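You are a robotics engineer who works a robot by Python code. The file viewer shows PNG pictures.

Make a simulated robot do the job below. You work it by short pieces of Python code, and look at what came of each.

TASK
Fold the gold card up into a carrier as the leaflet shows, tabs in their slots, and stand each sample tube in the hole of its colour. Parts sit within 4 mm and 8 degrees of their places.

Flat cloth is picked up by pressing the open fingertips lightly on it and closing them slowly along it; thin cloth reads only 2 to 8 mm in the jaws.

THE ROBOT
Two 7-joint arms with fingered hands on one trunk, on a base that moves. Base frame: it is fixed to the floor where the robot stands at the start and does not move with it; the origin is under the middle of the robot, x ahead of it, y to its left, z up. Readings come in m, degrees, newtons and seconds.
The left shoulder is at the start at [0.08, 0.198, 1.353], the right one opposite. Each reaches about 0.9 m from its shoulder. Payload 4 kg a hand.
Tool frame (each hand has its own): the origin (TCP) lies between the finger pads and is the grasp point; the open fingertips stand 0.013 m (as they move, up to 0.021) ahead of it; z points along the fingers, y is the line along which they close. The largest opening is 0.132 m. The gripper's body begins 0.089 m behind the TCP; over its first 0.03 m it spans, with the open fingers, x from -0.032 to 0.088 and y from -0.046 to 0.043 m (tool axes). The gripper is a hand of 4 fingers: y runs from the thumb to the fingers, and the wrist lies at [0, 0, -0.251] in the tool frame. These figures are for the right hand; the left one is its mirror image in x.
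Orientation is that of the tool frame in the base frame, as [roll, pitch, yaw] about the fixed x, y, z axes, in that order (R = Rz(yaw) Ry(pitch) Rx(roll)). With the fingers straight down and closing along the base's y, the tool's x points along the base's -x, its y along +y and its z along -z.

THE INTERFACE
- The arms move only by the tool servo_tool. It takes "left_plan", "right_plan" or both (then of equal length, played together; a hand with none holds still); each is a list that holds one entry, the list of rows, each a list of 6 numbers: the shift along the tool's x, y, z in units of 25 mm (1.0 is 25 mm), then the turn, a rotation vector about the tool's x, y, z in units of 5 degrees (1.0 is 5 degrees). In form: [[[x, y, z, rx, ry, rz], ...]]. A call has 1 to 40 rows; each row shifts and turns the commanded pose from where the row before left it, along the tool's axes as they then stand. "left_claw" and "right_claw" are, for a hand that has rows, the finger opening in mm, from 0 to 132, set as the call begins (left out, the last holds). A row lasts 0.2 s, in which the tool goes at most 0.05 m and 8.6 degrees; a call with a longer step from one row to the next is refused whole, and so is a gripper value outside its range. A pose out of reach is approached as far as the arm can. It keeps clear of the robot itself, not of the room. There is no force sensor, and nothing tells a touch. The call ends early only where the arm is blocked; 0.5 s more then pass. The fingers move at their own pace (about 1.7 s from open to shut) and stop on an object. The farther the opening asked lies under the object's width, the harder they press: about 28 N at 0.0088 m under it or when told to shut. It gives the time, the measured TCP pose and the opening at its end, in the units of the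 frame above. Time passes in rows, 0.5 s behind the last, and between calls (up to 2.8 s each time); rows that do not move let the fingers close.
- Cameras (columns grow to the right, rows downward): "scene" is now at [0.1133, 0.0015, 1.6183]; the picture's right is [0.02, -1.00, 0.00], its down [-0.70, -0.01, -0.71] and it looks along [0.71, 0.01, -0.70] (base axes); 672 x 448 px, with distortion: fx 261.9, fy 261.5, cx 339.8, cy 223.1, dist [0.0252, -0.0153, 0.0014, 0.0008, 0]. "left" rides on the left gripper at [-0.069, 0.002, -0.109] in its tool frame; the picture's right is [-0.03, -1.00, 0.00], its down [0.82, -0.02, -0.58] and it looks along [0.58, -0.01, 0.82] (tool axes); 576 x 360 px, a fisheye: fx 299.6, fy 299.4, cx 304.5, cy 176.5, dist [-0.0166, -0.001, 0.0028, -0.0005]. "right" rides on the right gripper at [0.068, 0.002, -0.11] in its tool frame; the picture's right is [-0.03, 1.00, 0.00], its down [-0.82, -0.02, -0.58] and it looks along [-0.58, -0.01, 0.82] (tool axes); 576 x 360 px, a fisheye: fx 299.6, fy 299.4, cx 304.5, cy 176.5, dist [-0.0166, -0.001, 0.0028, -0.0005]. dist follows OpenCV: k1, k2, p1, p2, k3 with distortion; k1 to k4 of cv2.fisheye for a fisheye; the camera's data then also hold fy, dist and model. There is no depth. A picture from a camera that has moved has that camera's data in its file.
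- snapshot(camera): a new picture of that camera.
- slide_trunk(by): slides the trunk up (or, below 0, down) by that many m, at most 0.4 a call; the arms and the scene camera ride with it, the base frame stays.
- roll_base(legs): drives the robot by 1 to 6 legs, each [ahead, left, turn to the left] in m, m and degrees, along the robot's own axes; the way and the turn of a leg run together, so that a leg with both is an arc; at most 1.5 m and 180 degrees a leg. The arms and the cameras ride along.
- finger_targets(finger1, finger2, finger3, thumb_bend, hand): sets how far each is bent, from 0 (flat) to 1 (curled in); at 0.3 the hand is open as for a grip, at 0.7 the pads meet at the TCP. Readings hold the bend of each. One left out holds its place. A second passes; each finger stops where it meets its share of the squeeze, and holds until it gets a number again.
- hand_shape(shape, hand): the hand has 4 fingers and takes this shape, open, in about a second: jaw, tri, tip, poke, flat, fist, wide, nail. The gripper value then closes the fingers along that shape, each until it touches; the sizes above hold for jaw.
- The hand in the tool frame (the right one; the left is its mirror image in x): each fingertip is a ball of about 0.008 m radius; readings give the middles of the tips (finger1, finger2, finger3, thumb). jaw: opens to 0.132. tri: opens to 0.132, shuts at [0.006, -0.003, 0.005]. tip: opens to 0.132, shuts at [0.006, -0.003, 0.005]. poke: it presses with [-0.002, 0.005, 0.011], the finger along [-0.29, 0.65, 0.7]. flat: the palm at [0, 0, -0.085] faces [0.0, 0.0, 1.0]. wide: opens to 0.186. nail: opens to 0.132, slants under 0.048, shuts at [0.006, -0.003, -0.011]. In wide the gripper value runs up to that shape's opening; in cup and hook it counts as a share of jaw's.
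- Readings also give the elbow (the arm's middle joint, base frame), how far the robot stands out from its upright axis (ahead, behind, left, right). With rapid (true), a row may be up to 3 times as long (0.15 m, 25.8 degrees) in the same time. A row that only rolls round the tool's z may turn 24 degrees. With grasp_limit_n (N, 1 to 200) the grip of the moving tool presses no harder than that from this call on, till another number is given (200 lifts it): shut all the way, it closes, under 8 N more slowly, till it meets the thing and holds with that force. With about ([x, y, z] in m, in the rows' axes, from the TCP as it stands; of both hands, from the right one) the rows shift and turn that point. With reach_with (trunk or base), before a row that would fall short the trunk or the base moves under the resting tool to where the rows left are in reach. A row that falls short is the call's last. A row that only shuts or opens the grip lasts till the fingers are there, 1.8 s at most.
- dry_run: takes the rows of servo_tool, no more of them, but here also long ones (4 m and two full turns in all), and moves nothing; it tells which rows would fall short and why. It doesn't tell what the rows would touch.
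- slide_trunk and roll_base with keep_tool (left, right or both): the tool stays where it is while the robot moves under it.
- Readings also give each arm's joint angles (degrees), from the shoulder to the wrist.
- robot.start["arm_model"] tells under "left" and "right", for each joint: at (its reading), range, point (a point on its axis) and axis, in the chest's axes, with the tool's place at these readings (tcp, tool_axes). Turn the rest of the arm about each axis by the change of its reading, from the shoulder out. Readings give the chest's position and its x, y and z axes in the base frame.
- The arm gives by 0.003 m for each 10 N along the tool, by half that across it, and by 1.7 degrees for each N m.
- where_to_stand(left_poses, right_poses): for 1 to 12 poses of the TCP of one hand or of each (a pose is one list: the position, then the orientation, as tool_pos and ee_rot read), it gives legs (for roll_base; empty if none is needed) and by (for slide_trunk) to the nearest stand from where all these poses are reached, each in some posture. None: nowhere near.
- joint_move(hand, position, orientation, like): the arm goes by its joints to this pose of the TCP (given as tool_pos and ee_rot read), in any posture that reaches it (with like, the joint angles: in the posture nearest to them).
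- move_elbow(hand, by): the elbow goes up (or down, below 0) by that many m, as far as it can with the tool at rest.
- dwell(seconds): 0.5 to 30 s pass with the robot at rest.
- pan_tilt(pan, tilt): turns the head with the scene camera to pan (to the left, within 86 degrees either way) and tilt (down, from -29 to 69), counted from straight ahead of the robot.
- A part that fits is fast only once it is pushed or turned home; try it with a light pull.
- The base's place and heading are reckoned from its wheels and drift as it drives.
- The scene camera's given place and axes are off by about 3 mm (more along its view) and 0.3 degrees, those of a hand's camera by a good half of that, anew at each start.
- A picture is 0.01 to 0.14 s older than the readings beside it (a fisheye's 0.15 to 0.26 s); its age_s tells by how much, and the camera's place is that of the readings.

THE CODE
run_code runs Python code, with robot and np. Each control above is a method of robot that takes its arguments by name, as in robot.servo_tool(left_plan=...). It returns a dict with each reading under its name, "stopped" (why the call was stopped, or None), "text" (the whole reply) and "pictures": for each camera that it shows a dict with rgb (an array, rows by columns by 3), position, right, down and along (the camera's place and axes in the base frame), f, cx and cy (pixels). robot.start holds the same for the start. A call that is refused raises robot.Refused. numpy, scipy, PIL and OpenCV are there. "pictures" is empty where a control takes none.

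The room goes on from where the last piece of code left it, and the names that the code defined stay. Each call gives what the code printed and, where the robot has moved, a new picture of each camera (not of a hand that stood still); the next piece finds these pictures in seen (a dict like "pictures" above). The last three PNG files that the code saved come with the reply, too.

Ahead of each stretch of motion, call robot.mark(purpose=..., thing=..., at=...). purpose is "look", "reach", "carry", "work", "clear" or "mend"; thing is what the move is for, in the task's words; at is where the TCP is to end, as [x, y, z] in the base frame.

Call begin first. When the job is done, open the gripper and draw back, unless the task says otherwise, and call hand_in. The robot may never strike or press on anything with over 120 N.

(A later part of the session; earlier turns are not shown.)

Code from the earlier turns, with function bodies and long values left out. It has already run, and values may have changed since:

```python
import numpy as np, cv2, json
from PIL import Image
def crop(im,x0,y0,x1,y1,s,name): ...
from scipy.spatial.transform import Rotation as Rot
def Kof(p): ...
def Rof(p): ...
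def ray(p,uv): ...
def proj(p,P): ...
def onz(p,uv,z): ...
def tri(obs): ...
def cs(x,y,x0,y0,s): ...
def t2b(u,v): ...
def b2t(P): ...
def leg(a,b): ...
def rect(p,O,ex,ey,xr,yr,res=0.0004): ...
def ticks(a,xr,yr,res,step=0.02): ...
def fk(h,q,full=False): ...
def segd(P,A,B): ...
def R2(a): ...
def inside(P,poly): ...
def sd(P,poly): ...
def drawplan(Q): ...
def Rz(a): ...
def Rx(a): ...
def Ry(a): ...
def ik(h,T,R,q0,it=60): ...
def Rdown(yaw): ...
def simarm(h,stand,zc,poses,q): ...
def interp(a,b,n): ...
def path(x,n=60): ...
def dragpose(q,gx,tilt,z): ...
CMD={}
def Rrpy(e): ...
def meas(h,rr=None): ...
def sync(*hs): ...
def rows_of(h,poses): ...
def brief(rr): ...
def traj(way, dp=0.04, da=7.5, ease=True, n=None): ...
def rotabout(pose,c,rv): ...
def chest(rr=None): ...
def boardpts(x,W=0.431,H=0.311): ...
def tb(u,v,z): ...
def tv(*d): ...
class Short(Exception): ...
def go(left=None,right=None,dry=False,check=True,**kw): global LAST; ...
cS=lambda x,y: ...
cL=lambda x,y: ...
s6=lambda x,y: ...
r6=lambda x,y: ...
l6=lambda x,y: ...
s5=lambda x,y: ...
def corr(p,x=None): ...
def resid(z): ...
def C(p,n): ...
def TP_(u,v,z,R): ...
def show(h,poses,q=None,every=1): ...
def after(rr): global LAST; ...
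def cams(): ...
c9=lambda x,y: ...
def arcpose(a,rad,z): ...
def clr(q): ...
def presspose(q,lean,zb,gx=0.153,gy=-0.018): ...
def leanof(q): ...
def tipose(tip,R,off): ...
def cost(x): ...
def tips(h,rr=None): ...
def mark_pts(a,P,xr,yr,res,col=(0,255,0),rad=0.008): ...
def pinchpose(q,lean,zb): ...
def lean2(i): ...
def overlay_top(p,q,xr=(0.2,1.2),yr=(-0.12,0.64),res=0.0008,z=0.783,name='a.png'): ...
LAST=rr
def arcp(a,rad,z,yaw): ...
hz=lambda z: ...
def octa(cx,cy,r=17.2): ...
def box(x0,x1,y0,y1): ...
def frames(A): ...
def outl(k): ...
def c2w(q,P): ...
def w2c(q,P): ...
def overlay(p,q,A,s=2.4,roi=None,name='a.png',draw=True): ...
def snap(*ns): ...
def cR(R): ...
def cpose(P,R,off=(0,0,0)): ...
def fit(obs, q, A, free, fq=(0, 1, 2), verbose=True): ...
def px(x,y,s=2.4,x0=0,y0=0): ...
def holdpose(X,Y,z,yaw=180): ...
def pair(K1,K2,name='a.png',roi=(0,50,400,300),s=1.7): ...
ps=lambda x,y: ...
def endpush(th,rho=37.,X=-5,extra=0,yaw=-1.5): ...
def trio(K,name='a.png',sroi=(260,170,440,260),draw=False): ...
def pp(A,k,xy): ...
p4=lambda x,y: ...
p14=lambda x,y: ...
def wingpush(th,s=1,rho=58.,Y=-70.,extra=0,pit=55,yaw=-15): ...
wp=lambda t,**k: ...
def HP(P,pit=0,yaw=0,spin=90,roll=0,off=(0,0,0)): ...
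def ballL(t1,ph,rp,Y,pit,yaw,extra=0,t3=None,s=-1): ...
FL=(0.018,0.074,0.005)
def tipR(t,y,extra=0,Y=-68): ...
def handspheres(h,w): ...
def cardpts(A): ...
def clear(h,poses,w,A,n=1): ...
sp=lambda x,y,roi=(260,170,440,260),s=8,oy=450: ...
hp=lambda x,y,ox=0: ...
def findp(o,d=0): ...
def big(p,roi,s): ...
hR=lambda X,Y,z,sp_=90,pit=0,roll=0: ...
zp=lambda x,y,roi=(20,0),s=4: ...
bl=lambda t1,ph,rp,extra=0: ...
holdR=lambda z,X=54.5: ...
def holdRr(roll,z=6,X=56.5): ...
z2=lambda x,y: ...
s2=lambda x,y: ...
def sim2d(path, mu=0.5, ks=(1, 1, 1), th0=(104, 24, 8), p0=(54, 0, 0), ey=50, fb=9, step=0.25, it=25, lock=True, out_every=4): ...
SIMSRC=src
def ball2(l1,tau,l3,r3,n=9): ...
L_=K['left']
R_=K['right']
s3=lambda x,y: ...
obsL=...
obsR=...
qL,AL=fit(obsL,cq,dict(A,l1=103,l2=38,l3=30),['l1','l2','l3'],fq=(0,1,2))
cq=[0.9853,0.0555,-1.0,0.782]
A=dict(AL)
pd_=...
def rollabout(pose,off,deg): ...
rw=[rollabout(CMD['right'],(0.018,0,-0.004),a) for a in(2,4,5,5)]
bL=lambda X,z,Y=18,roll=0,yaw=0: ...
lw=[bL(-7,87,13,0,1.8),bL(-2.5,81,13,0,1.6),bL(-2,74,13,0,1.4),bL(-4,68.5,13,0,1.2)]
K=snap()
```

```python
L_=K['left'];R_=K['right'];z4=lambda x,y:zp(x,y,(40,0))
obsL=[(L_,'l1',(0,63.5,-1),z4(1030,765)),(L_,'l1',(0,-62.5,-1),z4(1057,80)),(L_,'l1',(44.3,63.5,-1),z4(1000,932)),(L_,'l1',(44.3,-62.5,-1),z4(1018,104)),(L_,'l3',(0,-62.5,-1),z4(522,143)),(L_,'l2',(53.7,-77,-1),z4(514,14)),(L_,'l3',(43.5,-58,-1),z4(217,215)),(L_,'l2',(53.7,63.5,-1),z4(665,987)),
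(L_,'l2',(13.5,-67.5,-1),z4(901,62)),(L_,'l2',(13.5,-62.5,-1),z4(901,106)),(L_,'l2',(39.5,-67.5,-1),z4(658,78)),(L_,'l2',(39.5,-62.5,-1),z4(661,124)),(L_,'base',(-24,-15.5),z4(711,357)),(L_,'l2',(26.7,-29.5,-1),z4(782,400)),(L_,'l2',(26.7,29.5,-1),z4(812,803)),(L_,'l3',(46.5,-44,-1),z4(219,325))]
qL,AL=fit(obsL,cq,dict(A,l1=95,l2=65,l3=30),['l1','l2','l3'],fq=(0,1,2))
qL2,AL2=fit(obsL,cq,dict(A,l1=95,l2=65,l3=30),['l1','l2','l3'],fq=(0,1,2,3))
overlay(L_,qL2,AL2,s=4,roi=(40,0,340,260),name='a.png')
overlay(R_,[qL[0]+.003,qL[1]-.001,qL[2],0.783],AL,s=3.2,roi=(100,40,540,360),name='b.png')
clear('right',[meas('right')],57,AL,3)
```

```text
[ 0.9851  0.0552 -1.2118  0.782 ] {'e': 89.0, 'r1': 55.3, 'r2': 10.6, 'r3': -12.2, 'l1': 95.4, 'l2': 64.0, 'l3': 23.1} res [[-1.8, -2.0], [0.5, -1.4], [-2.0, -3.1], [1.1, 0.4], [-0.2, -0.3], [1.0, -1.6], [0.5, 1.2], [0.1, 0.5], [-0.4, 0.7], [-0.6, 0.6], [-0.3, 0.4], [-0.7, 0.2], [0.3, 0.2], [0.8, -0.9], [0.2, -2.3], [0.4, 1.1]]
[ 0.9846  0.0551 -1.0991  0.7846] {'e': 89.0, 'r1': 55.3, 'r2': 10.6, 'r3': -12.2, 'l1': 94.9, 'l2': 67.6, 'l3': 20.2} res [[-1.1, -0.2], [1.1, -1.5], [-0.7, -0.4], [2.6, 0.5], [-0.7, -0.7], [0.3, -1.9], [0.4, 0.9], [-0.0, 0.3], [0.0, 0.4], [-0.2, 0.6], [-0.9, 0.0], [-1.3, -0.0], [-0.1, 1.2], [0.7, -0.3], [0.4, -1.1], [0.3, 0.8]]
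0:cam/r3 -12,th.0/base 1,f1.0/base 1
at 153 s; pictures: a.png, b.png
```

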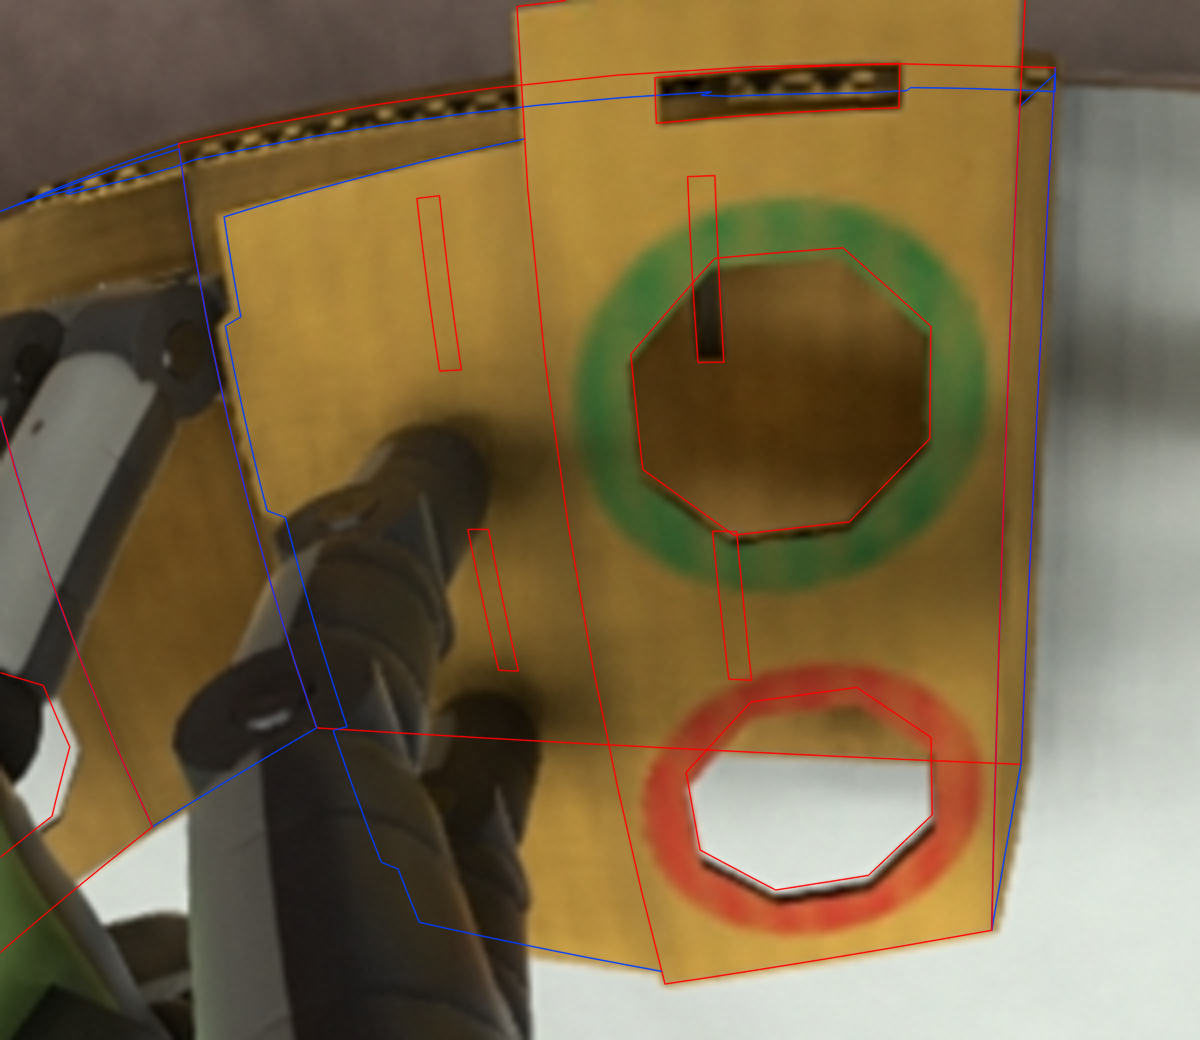

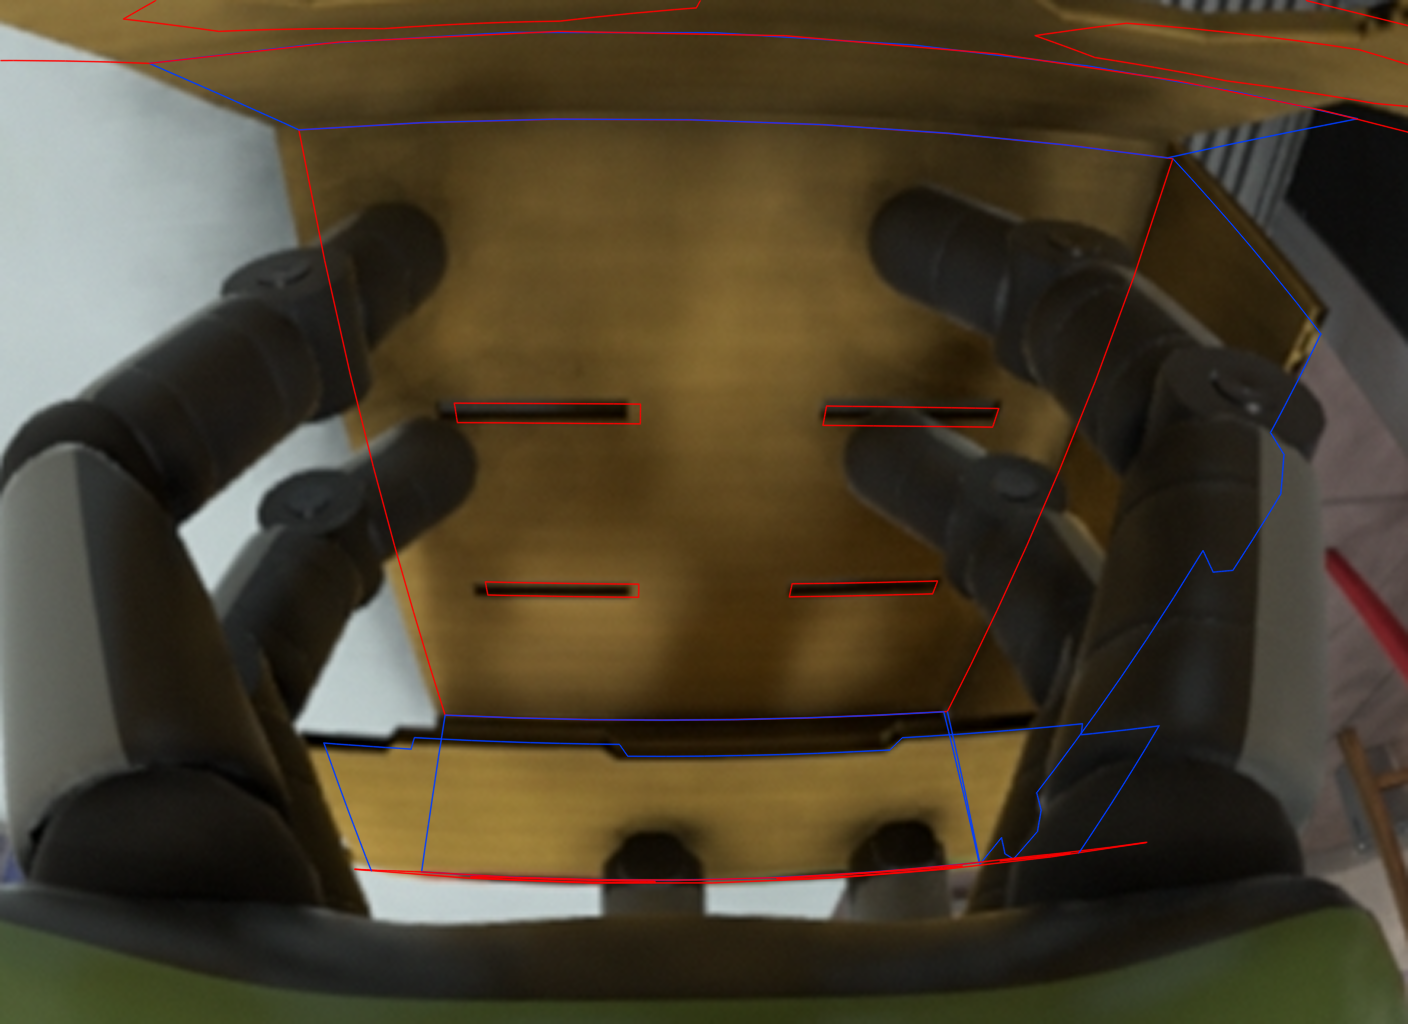

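```python
cq=[0.9850,0.0552,-1.15,0.782]
tL=lambda X,z,Y=-5,yaw=0,roll=0: HP([X,Y,z+5],0,yaw,270,roll)   # z is the height of the fingertip balls
print(w2c(cq,CMD['left'][0]))
lw=[tL(-2-66.2,66,-5,.9),tL(0-58.4,62,-5,.6),tL(1.5-50.6,57,-5,.3),tL(2-48,51),tL(2-48,45),tL(2-48,39),tL(2-48,35)]
robot.mark(purpose='work',thing='left deck and inner wall of the gold card',at=list(map(float,tL(-50,18)[0])))
go(left=lw,left_claw=80)
K=snap(); A.update(l1=92,l2=88,l3=44); trio(K,'b.png',draw=True,sroi=(300,150,480,240))
for h in('left','right'):
    T,R=meas(h);print(w2c(cq,T+np.array(LAST[h+'_fingertips'])@R.T).round(1))
Image.fromarray(big(K['left'],(100,0,460,260),4)).save('a.png')
```

```text
[-77.2955  -6.443   73.5   ]
t 154.9 stopped None
  left pos [ 1.3319 -0.6261  0.822 ] err mm [-1.  -2.3 -0. ] deg [-0.1  0.2  0.2] w 0.084 q [-35.0, 7.5, 40.9, 58.4, 128.8, 136.3, 72.6]
  right pos [ 1.4248 -0.654   0.8004] err mm [2.2 2.5 9.6] deg [-0.8 -0.5  0.2] w 0.0553 q [1.0, -13.5, 56.4, 61.3, 140.0, 132.2, -48.2]
NOTE ["left joints allow a turn about the tool's z of: [260.0, -110.0]"]
[[  8.1 -24.4  35.2]
 [  8.2  11.1  33.9]
 [-95.   10.6  34.9]
 [-94.5 -26.7  34. ]]
[[ 68.  -23.4  11.6]
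 [ 32.2 -25.5  16.7]
 [ 29.1  46.2  15.3]
 [ 65.6  48.   10.8]]
at 155 s; pictures: scene, left, b.png, a.png
```

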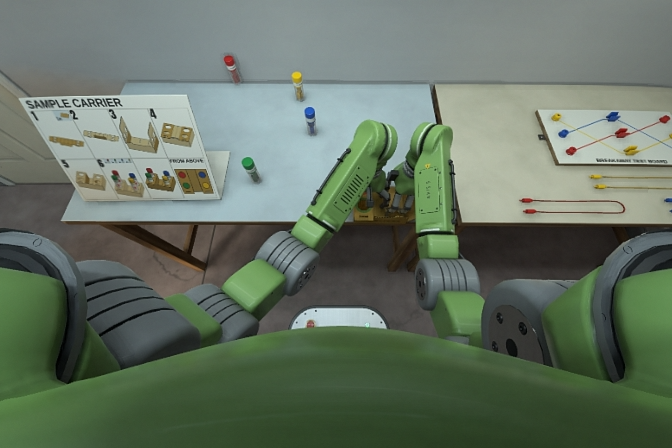

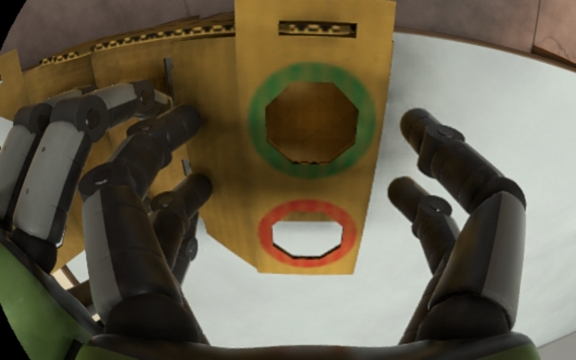

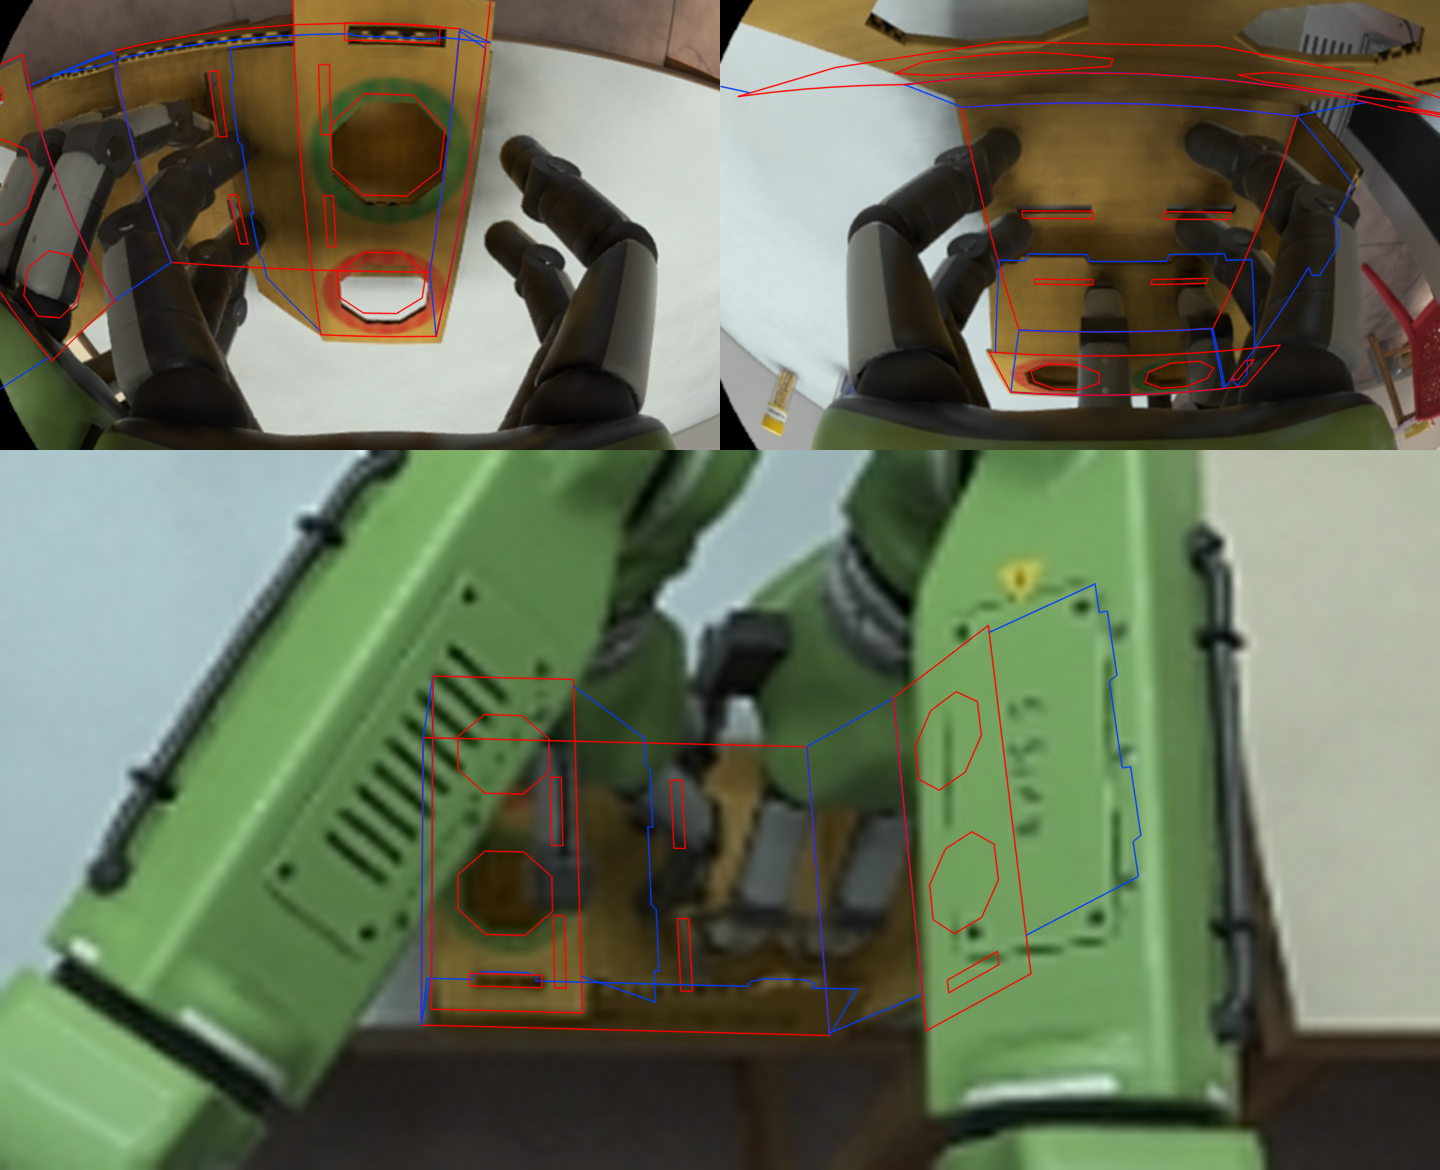

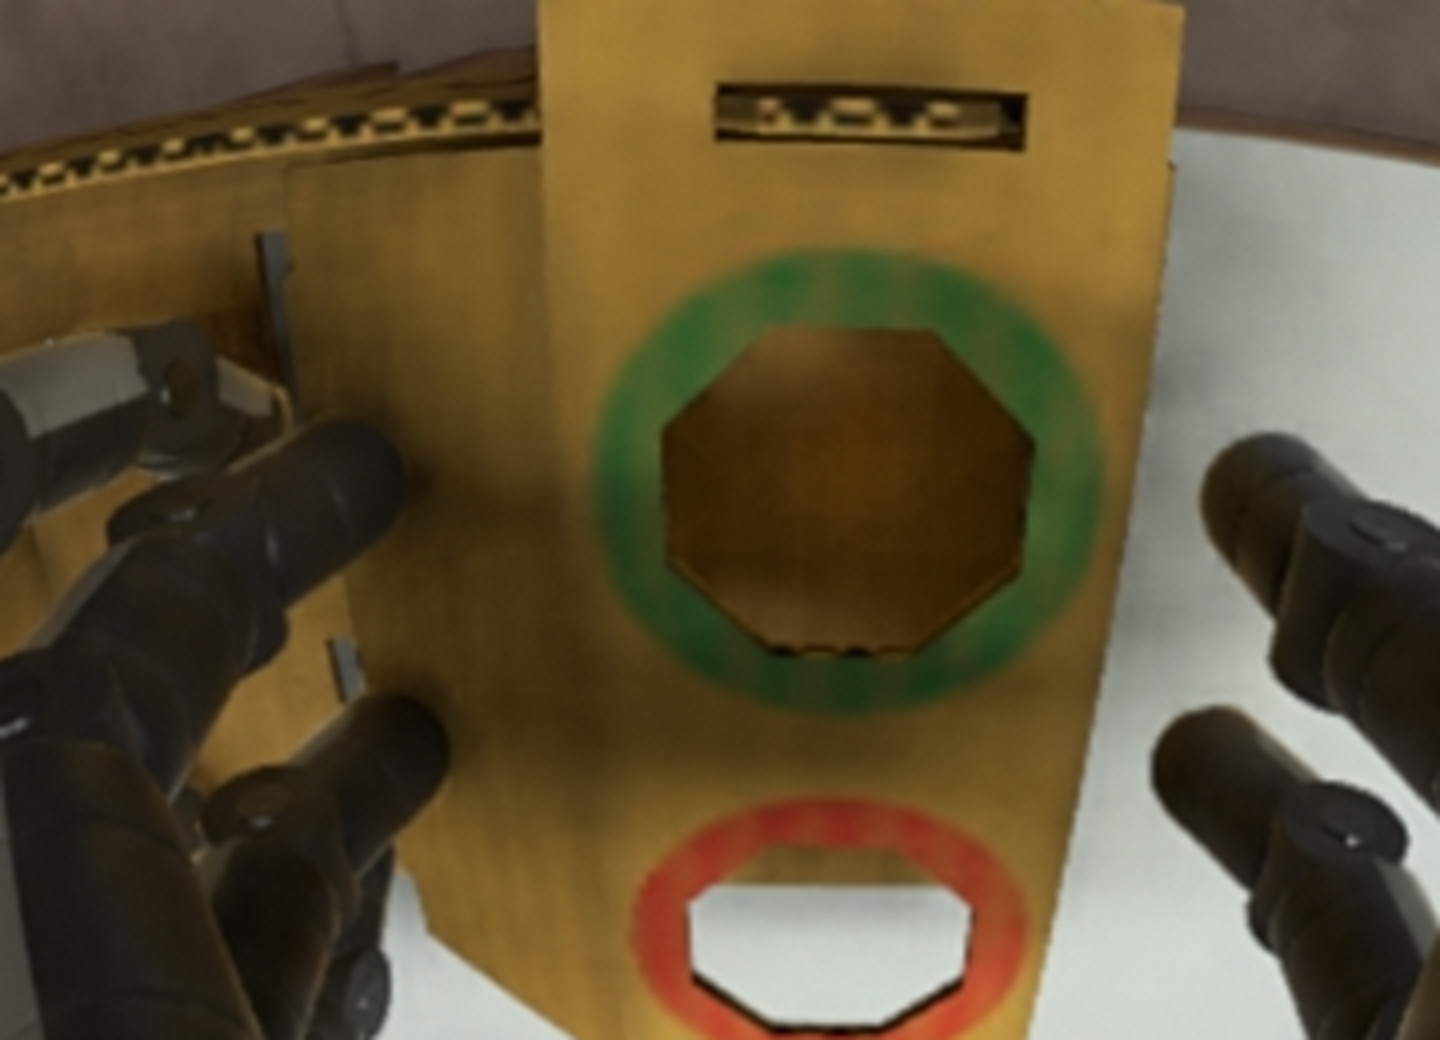

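```python
print(LAST['left_fingertips'],LAST['left_bend'])
lw=[tL(-46.5,31),tL(-47.5,28),tL(-48,26.5)]
go(left=lw,left_claw=66,grasp_limit_n=20)
def look(lroi=(100,0,460,260),rroi=(170,150,480,340)):
    global K
    K=snap()
    for h in('left','right'):
        T,R=meas(h);print(h,w2c(cq,T+np.array(LAST[h+'_fingertips'])@R.T).round(1).tolist())
    Image.fromarray(big(K['left'],lroi,3.5)).save('a.png');Image.fromarray(big(K['right'],rroi,4.5)).save('b.png')
look()
```

```text
[[-0.0171, 0.0539, 0.0048], [0.0184, 0.0541, 0.0059], [0.0183, -0.0491, 0.0051], [-0.019, -0.0487, 0.0062]] [0.42, 0.42, 0.45, 0.46]
t 156.2 stopped None
  left pos [ 1.3313 -0.6241  0.8155] err mm [ 0.2 -1.2  2. ] deg [-0.1 -0.3  0. ] w 0.0844 q [-34.6, 7.5, 39.6, 59.0, 130.3, 134.5, 73.3]
  right pos [ 1.4247 -0.6542  0.8002] err mm [2.1 2.3 9.4] deg [-0.8 -0.5  0.2] w 0.0559 q [1.0, -13.5, 56.3, 61.4, 140.1, 132.1, -48.1]
NOTE ["left joints allow a turn about the tool's z of: [260.0, -100.0]"]
left [[9.3, -24.3, 29.4], [10.0, 12.3, 29.4], [-89.0, 11.9, 27.8], [-92.3, -25.1, 28.4]]
right [[68.0, -23.6, 11.3], [32.2, -25.7, 16.4], [29.2, 45.9, 15.2], [65.6, 47.8, 10.7]]
at 157 s; pictures: scene, left, a.png, b.png
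```

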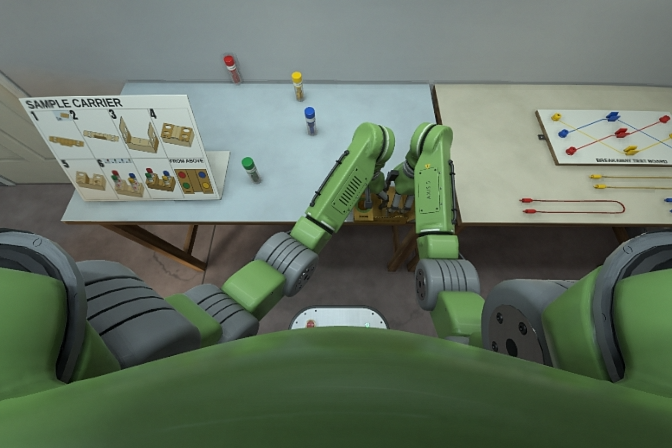

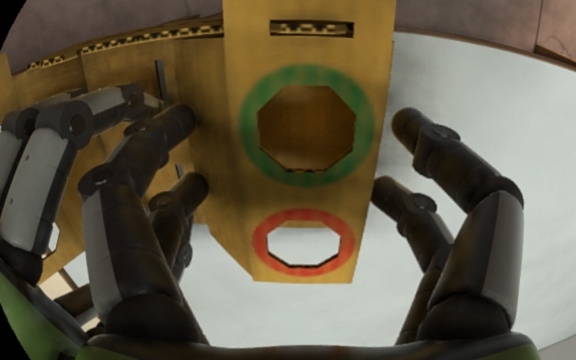

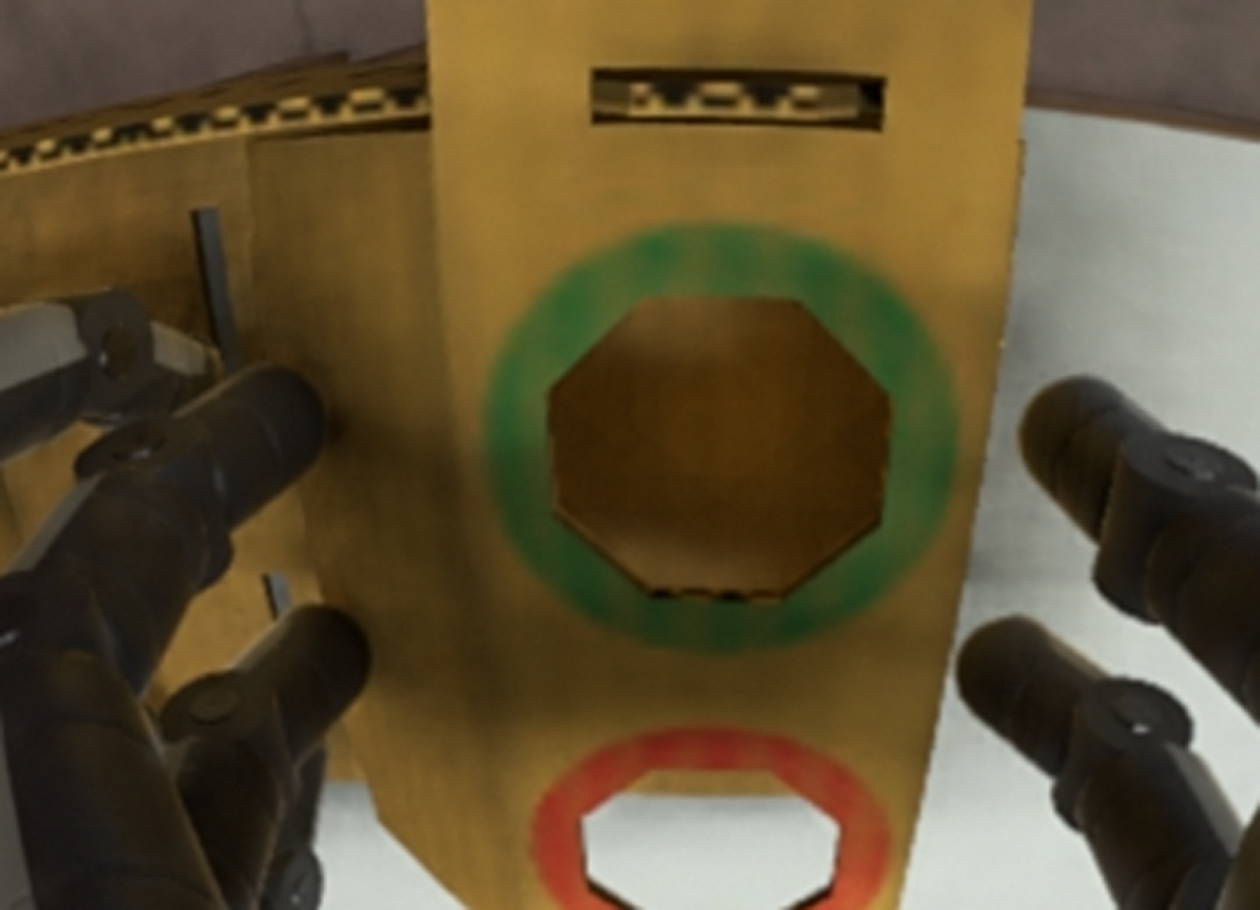

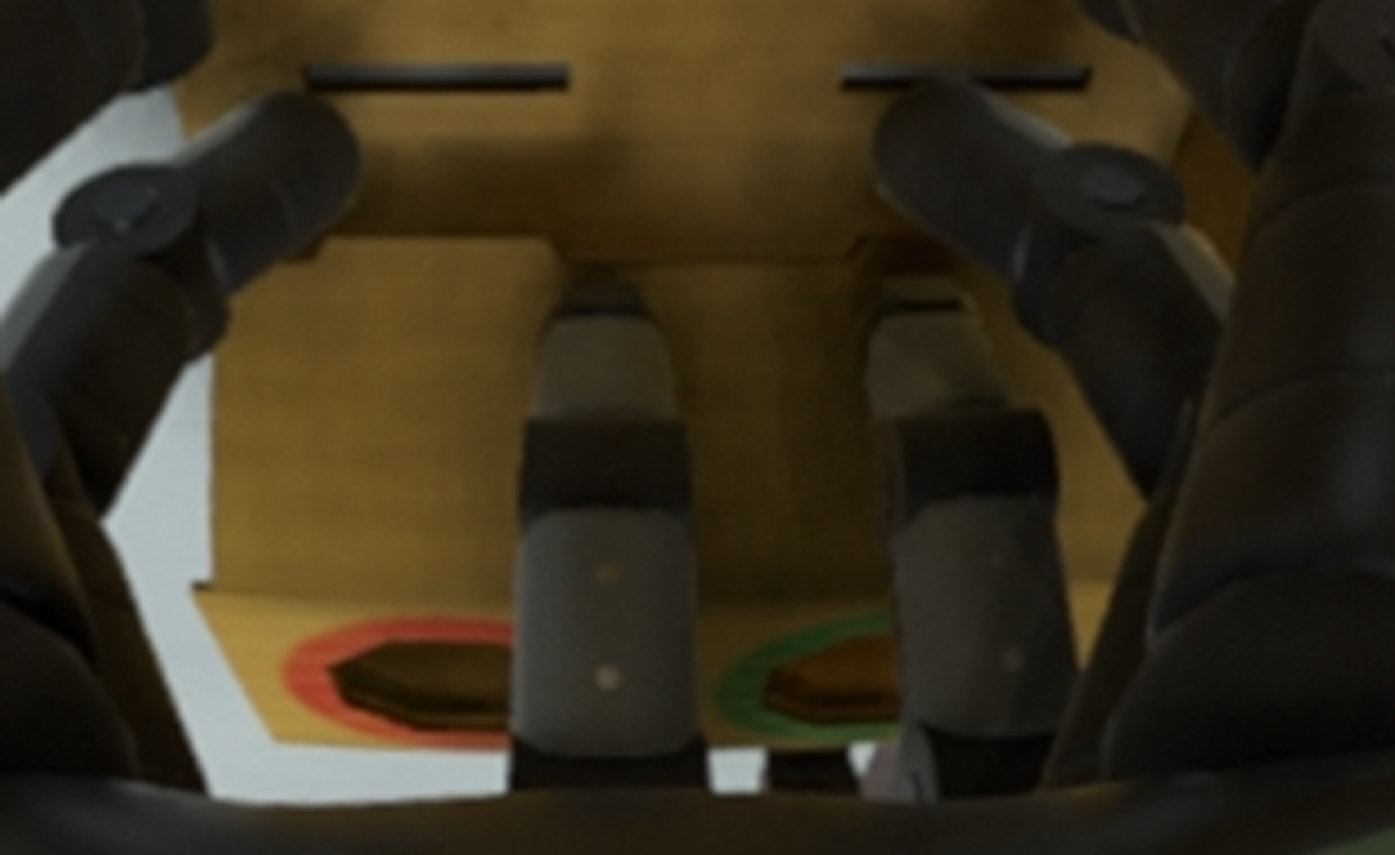

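```python
lw=[tL(-46,25.5),tL(-46,24),tL(-46,23.5)]
go(left=lw,left_claw=62)
print(LAST['left_fingertips'],LAST['left_bend'])
look()
```

```text
t 158.2 stopped None
  left pos [ 1.3309 -0.6251  0.8098] err mm [-2.  -1.3 -0.7] deg [0.1 0.2 0.4] w 0.0622 q [-35.0, 7.9, 38.7, 58.8, 130.5, 133.6, 74.4]
  right pos [ 1.4247 -0.6541  0.8   ] err mm [2.1 2.4 9.2] deg [-0.8 -0.5  0.3] w 0.056 q [1.0, -13.5, 56.3, 61.4, 140.1, 132.1, -48.1]
NOTE ["left joints allow a turn about the tool's z of: [260.0, -100.0]"]
[[-0.0178, 0.0442, 0.0061], [0.0185, 0.0438, 0.006], [0.0179, -0.0344, 0.0048], [-0.0192, -0.0361, 0.0048]] [0.48, 0.48, 0.54, 0.53]
left [[-2.9, -24.5, 21.5], [-3.5, 11.8, 21.6], [-81.7, 10.6, 23.1], [-83.2, -26.5, 23.1]]
right [[68.0, -23.5, 11.1], [32.2, -25.6, 16.2], [29.0, 46.0, 15.0], [65.5, 47.9, 10.5]]
at 158 s; pictures: scene, left, a.png, b.png
```

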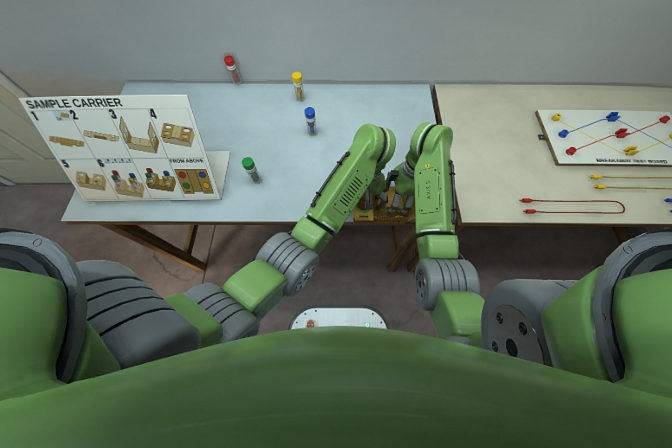

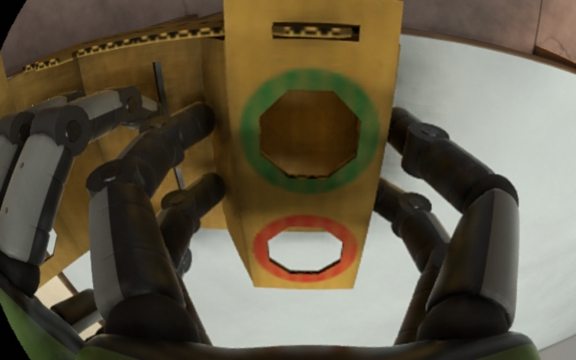

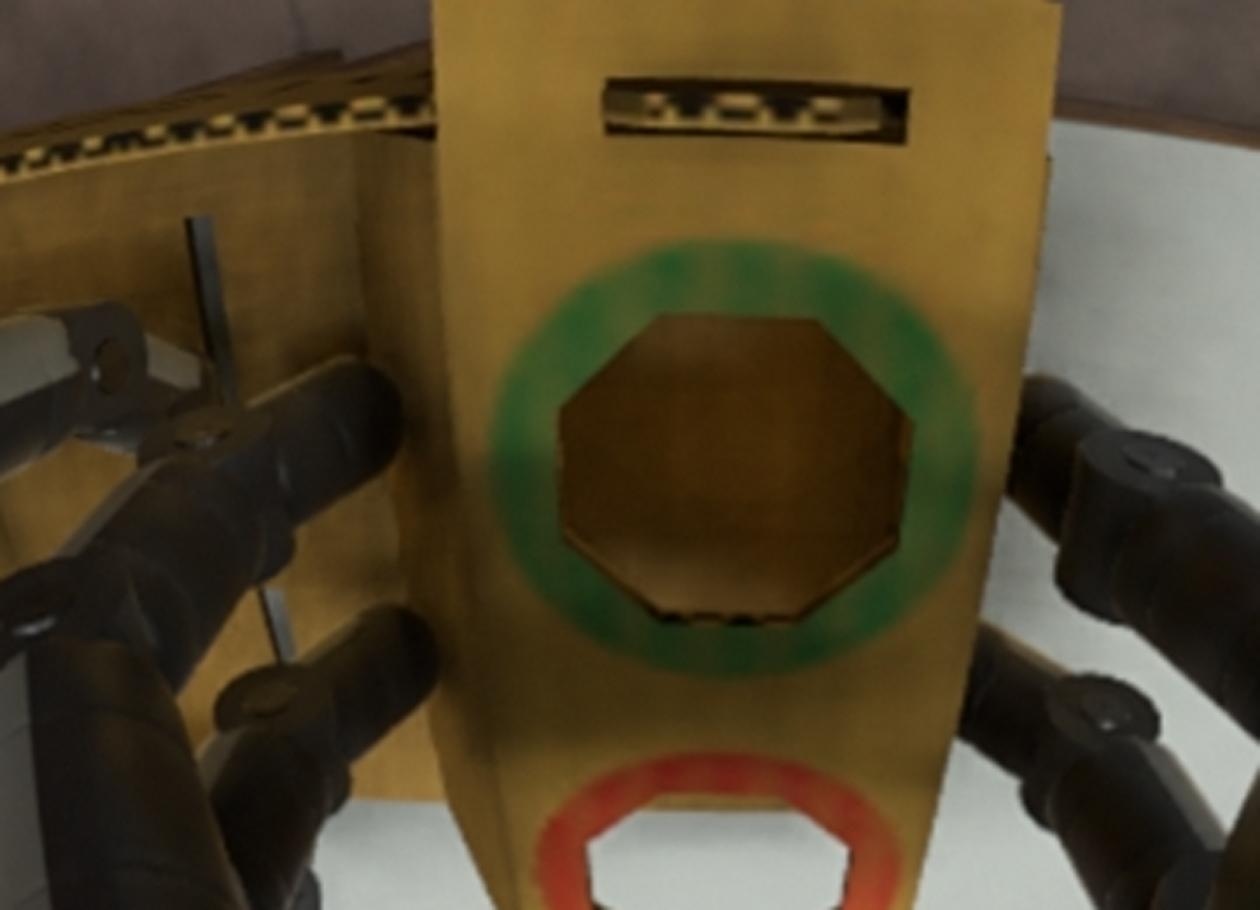

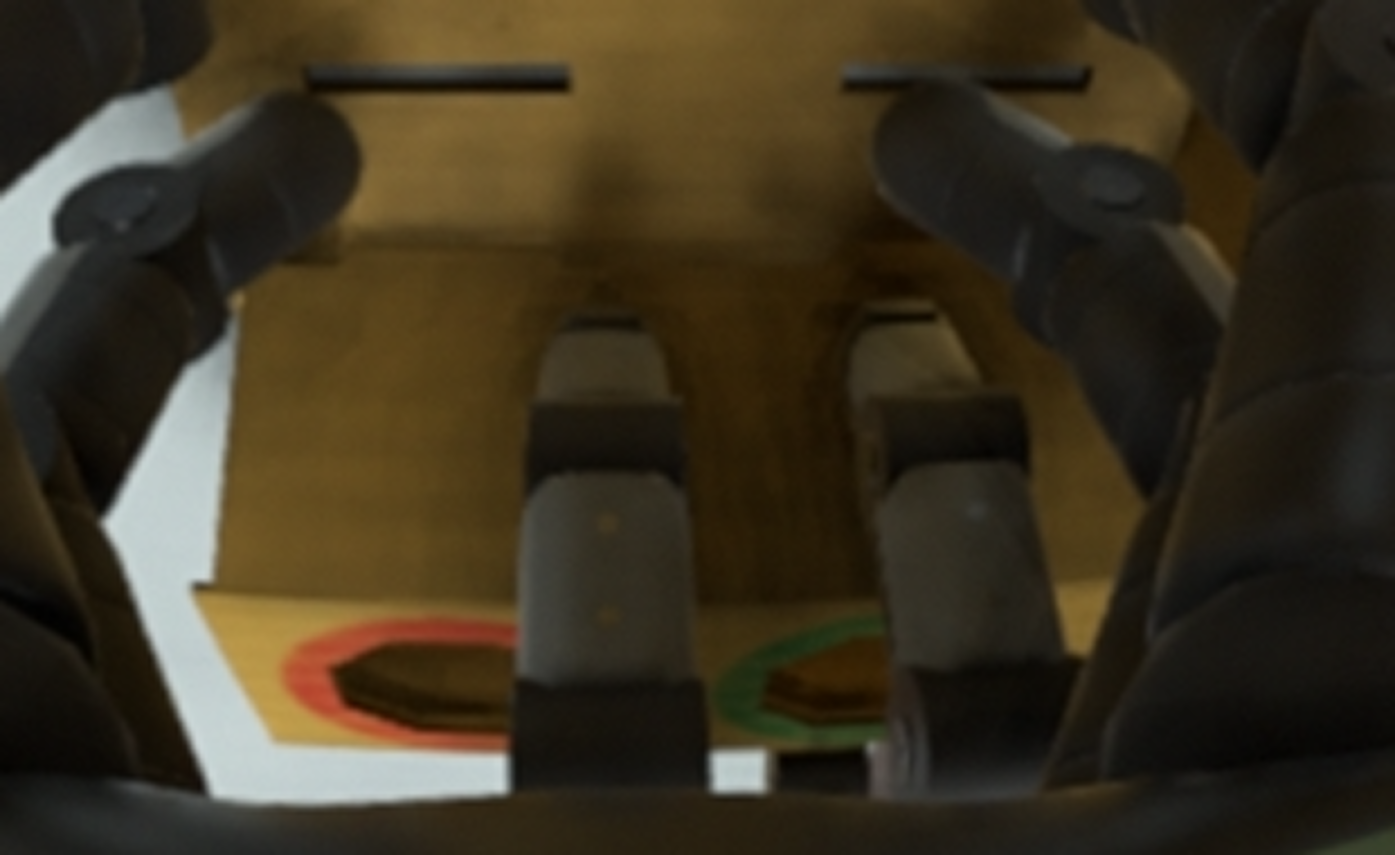

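```python
lw=[tL(-46.5,24.5),tL(-46.5,24.5)]
go(left=lw,left_claw=54)
print(LAST['left_fingertips'],LAST['left_bend'])
look()
```

```text
t 159.1 stopped None
  left pos [ 1.3265 -0.6222  0.8094] err mm [-6.   1.4 -2.1] deg [0.2 0.6 0.4] w 0.0458 q [-34.7, 7.7, 38.9, 58.7, 130.0, 133.9, 73.9]
  right pos [ 1.4248 -0.6539  0.7999] err mm [2.2 2.6 9.1] deg [-0.9 -0.8  0.5] w 0.0563 q [1.1, -13.6, 56.4, 61.4, 140.0, 132.1, -48.5]
NOTE ["left joints allow a turn about the tool's z of: [260.0, -100.0]"]
[[-0.0179, 0.0303, 0.0051], [0.0181, 0.0296, 0.005], [0.0184, -0.0286, 0.0035], [-0.018, -0.0275, 0.004]] [0.57, 0.57, 0.58, 0.56]
left [[-22.1, -24.2, 22.0], [-23.0, 11.8, 22.1], [-81.2, 11.7, 24.2], [-79.8, -24.7, 23.7]]
right [[68.3, -24.6, 10.4], [32.3, -25.5, 16.0], [28.9, 46.2, 14.8], [66.2, 48.1, 10.3]]
at 160 s; pictures: scene, left, a.png, b.png
```

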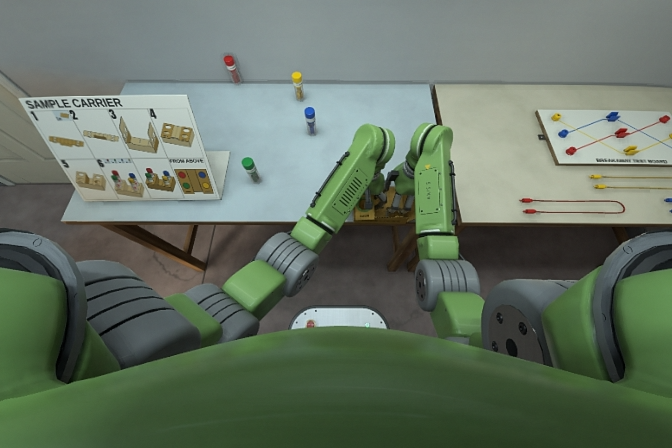

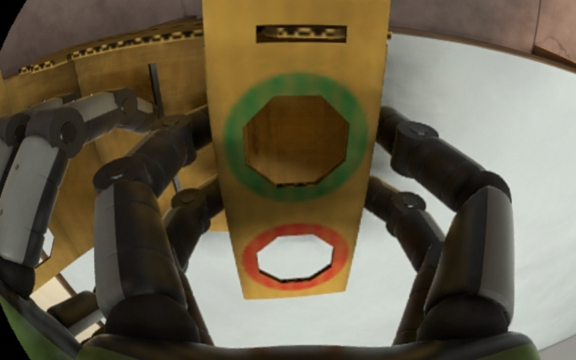

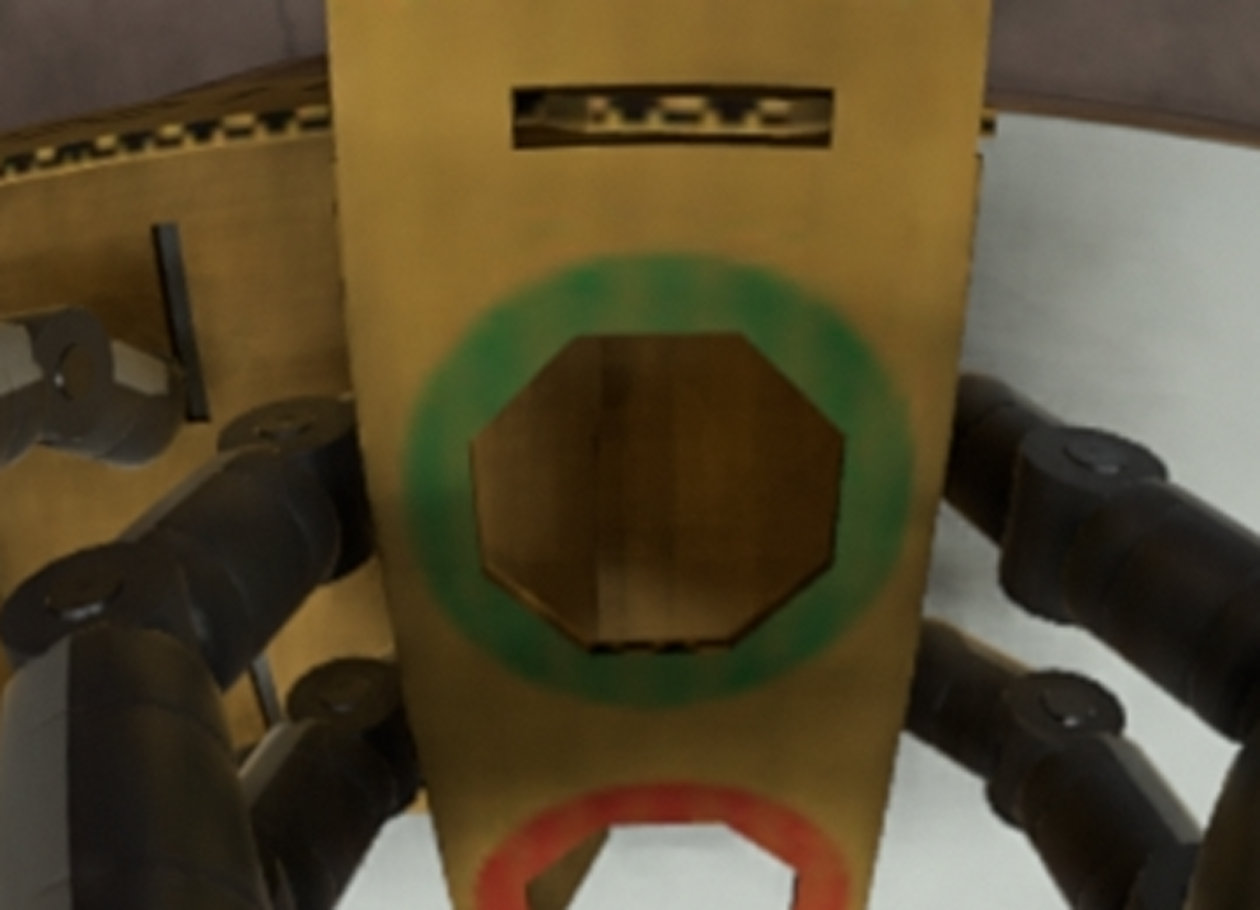

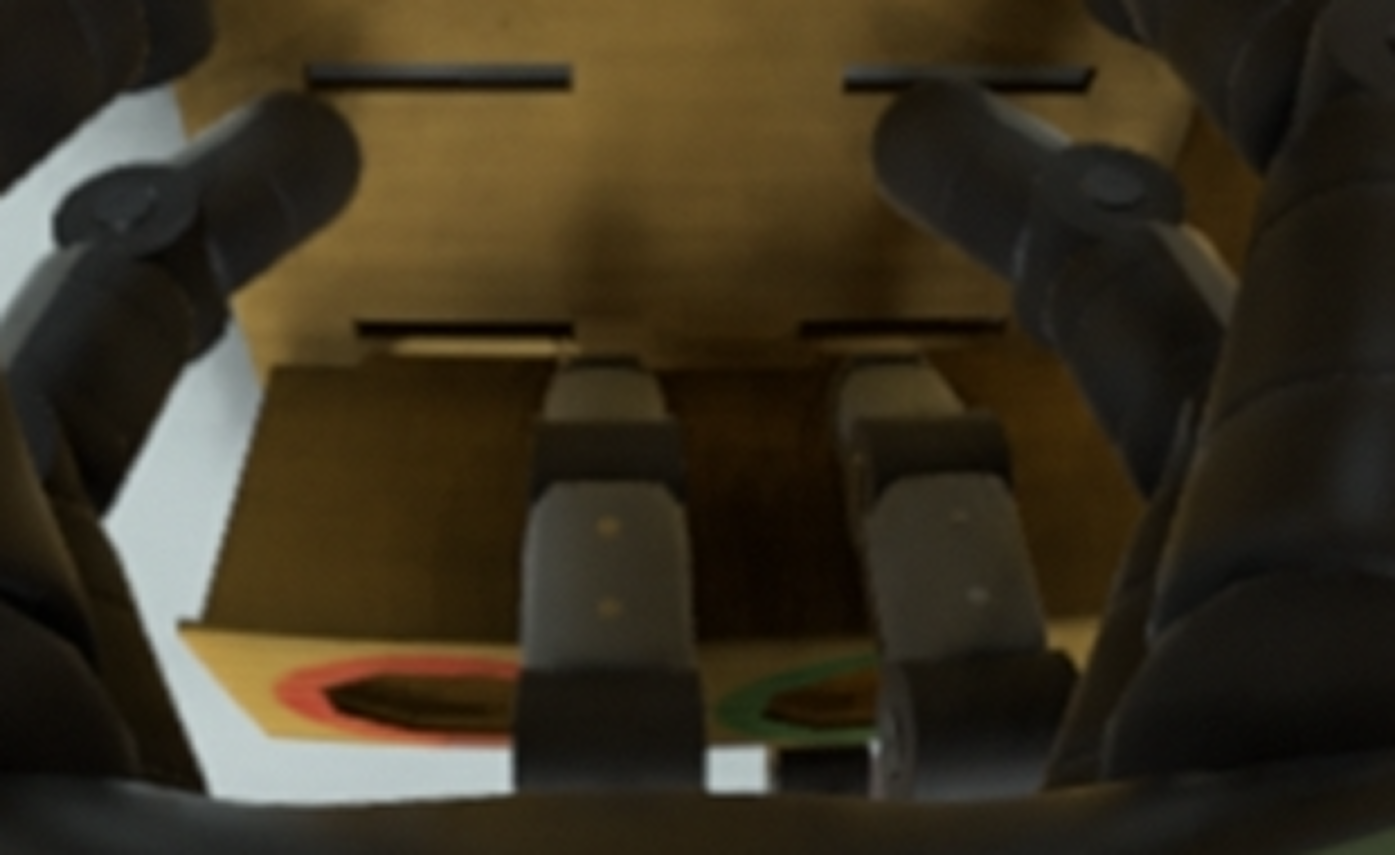

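```python
R_=K['right'];L_=K['left'];zr=lambda x,y:zp(x,y,(170,150),4.5);zl=lambda x,y:zp(x,y,(100,0),3.5)
oR=[(R_,'base',(24,15.5,1),zr(571,76)),(R_,'base',(24,46.5,1),zr(305,76)),(R_,'base',(24,-15.5,1),zr(843,75)),(R_,'base',(24,-46.5,1),zr(1093,76)),(R_,'base',(-24,15.5,1),zr(573,328)),(R_,'base',(-24,46.5,1),zr(357,331)),(R_,'base',(-24,-15.5,1),zr(801,328)),(R_,'base',(-24,-46.5,1),zr(1004,327))]
qR,_=fit(oR,cq,A,[],fq=(0,1,2,3))
oR2=[(R_,'l2',(53.7,63.5,-1),zr(180,627)),(R_,'l2',(0,63.5,-1),zr(270,737)),(R_,'l3',(43.5,57,-1),zr(272,367)),(R_,'l3',(46.5,44,-1),zr(365,354))]
_,AR=fit(oR2,qR,dict(A,l1=92,l2=82,l3=105),['l1','l2','l3'],fq=())
print(pp(AR,'l3',[(0,0),(46.5,0)]).round(1))
oL=[(L_,'l2',(13.5,-67.5,-1),zl(834,89)),(L_,'l2',(13.5,-62.5,-1),zl(830,146)),(L_,'l2',(39.5,-67.5,-1),zl(513,88)),(L_,'l2',(39.5,-62.5,-1),zl(513,148)),(L_,'l2',(53.7,63.5,-1),hp(245*1.25,299*1.25)),(L_,'l2',(0,63.5,-1),hp(346*1.25,291*1.25)),(L_,'base',(24,-46.5,1),zl(165,226)),(L_,'base',(24,-15.5,1),zl(199,419)),(L_,'e',(43,-77),zl(993,122)),(L_,'l3',(43.5,57,1),zl(610,828))]
qL,AL=fit(oL,cq,dict(A,l1=92,l2=82,l3=105),['l1','l2','l3'],fq=(0,1,2,3))
print(pp(AL,'l3',[(0,0),(46.5,0)]).round(1))
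overlay(R_,qR,AR,s=4.5,roi=(170,150,480,340),name='b.png');overlay(L_,qL,AL,s=3.5,roi=(100,0,460,310),name='a.png');0
```

```text
[ 0.9935  0.0548 -0.636   0.7846] {'e': 89.0, 'r1': 55.3, 'r2': 10.6, 'r3': -12.2, 'l1': 92.0, 'l2': 88.0, 'l3': 44.0} res [[0.2, -0.4], [-0.0, -0.3], [-0.4, -0.0], [-0.3, 0.2], [0.8, 0.9], [0.0, -0.3], [-0.8, 0.6], [0.7, -0.3]]
[ 0.9935  0.0548 -0.636   0.7846] {'e': 89.0, 'r1': 55.3, 'r2': 10.6, 'r3': -12.2, 'l1': 95.2, 'l2': 78.5, 'l3': 105.0} res [[-1.9, 0.4], [-0.4, 0.3], [1.9, -0.2], [2.0, -0.1]]
[[-19.6   0.   50. ]
 [-26.7   0.    4. ]]
[ 0.9875  0.0569 -0.1876  0.7821] {'e': 89.0, 'r1': 55.3, 'r2': 10.6, 'r3': -12.2, 'l1': 91.9, 'l2': 81.0, 'l3': 114.9} res [[0.2, -1.4], [0.6, -1.3], [-0.3, 0.1], [0.4, -0.1], [-0.6, 0.4], [-3.0, -1.1], [-0.4, 3.0], [0.6, 3.5], [-0.1, 1.4], [0.1, -0.5]]
[[-22.3   0.   51. ]
 [-36.5   0.    6.7]]
at 160 s; pictures: b.png, a.png
```

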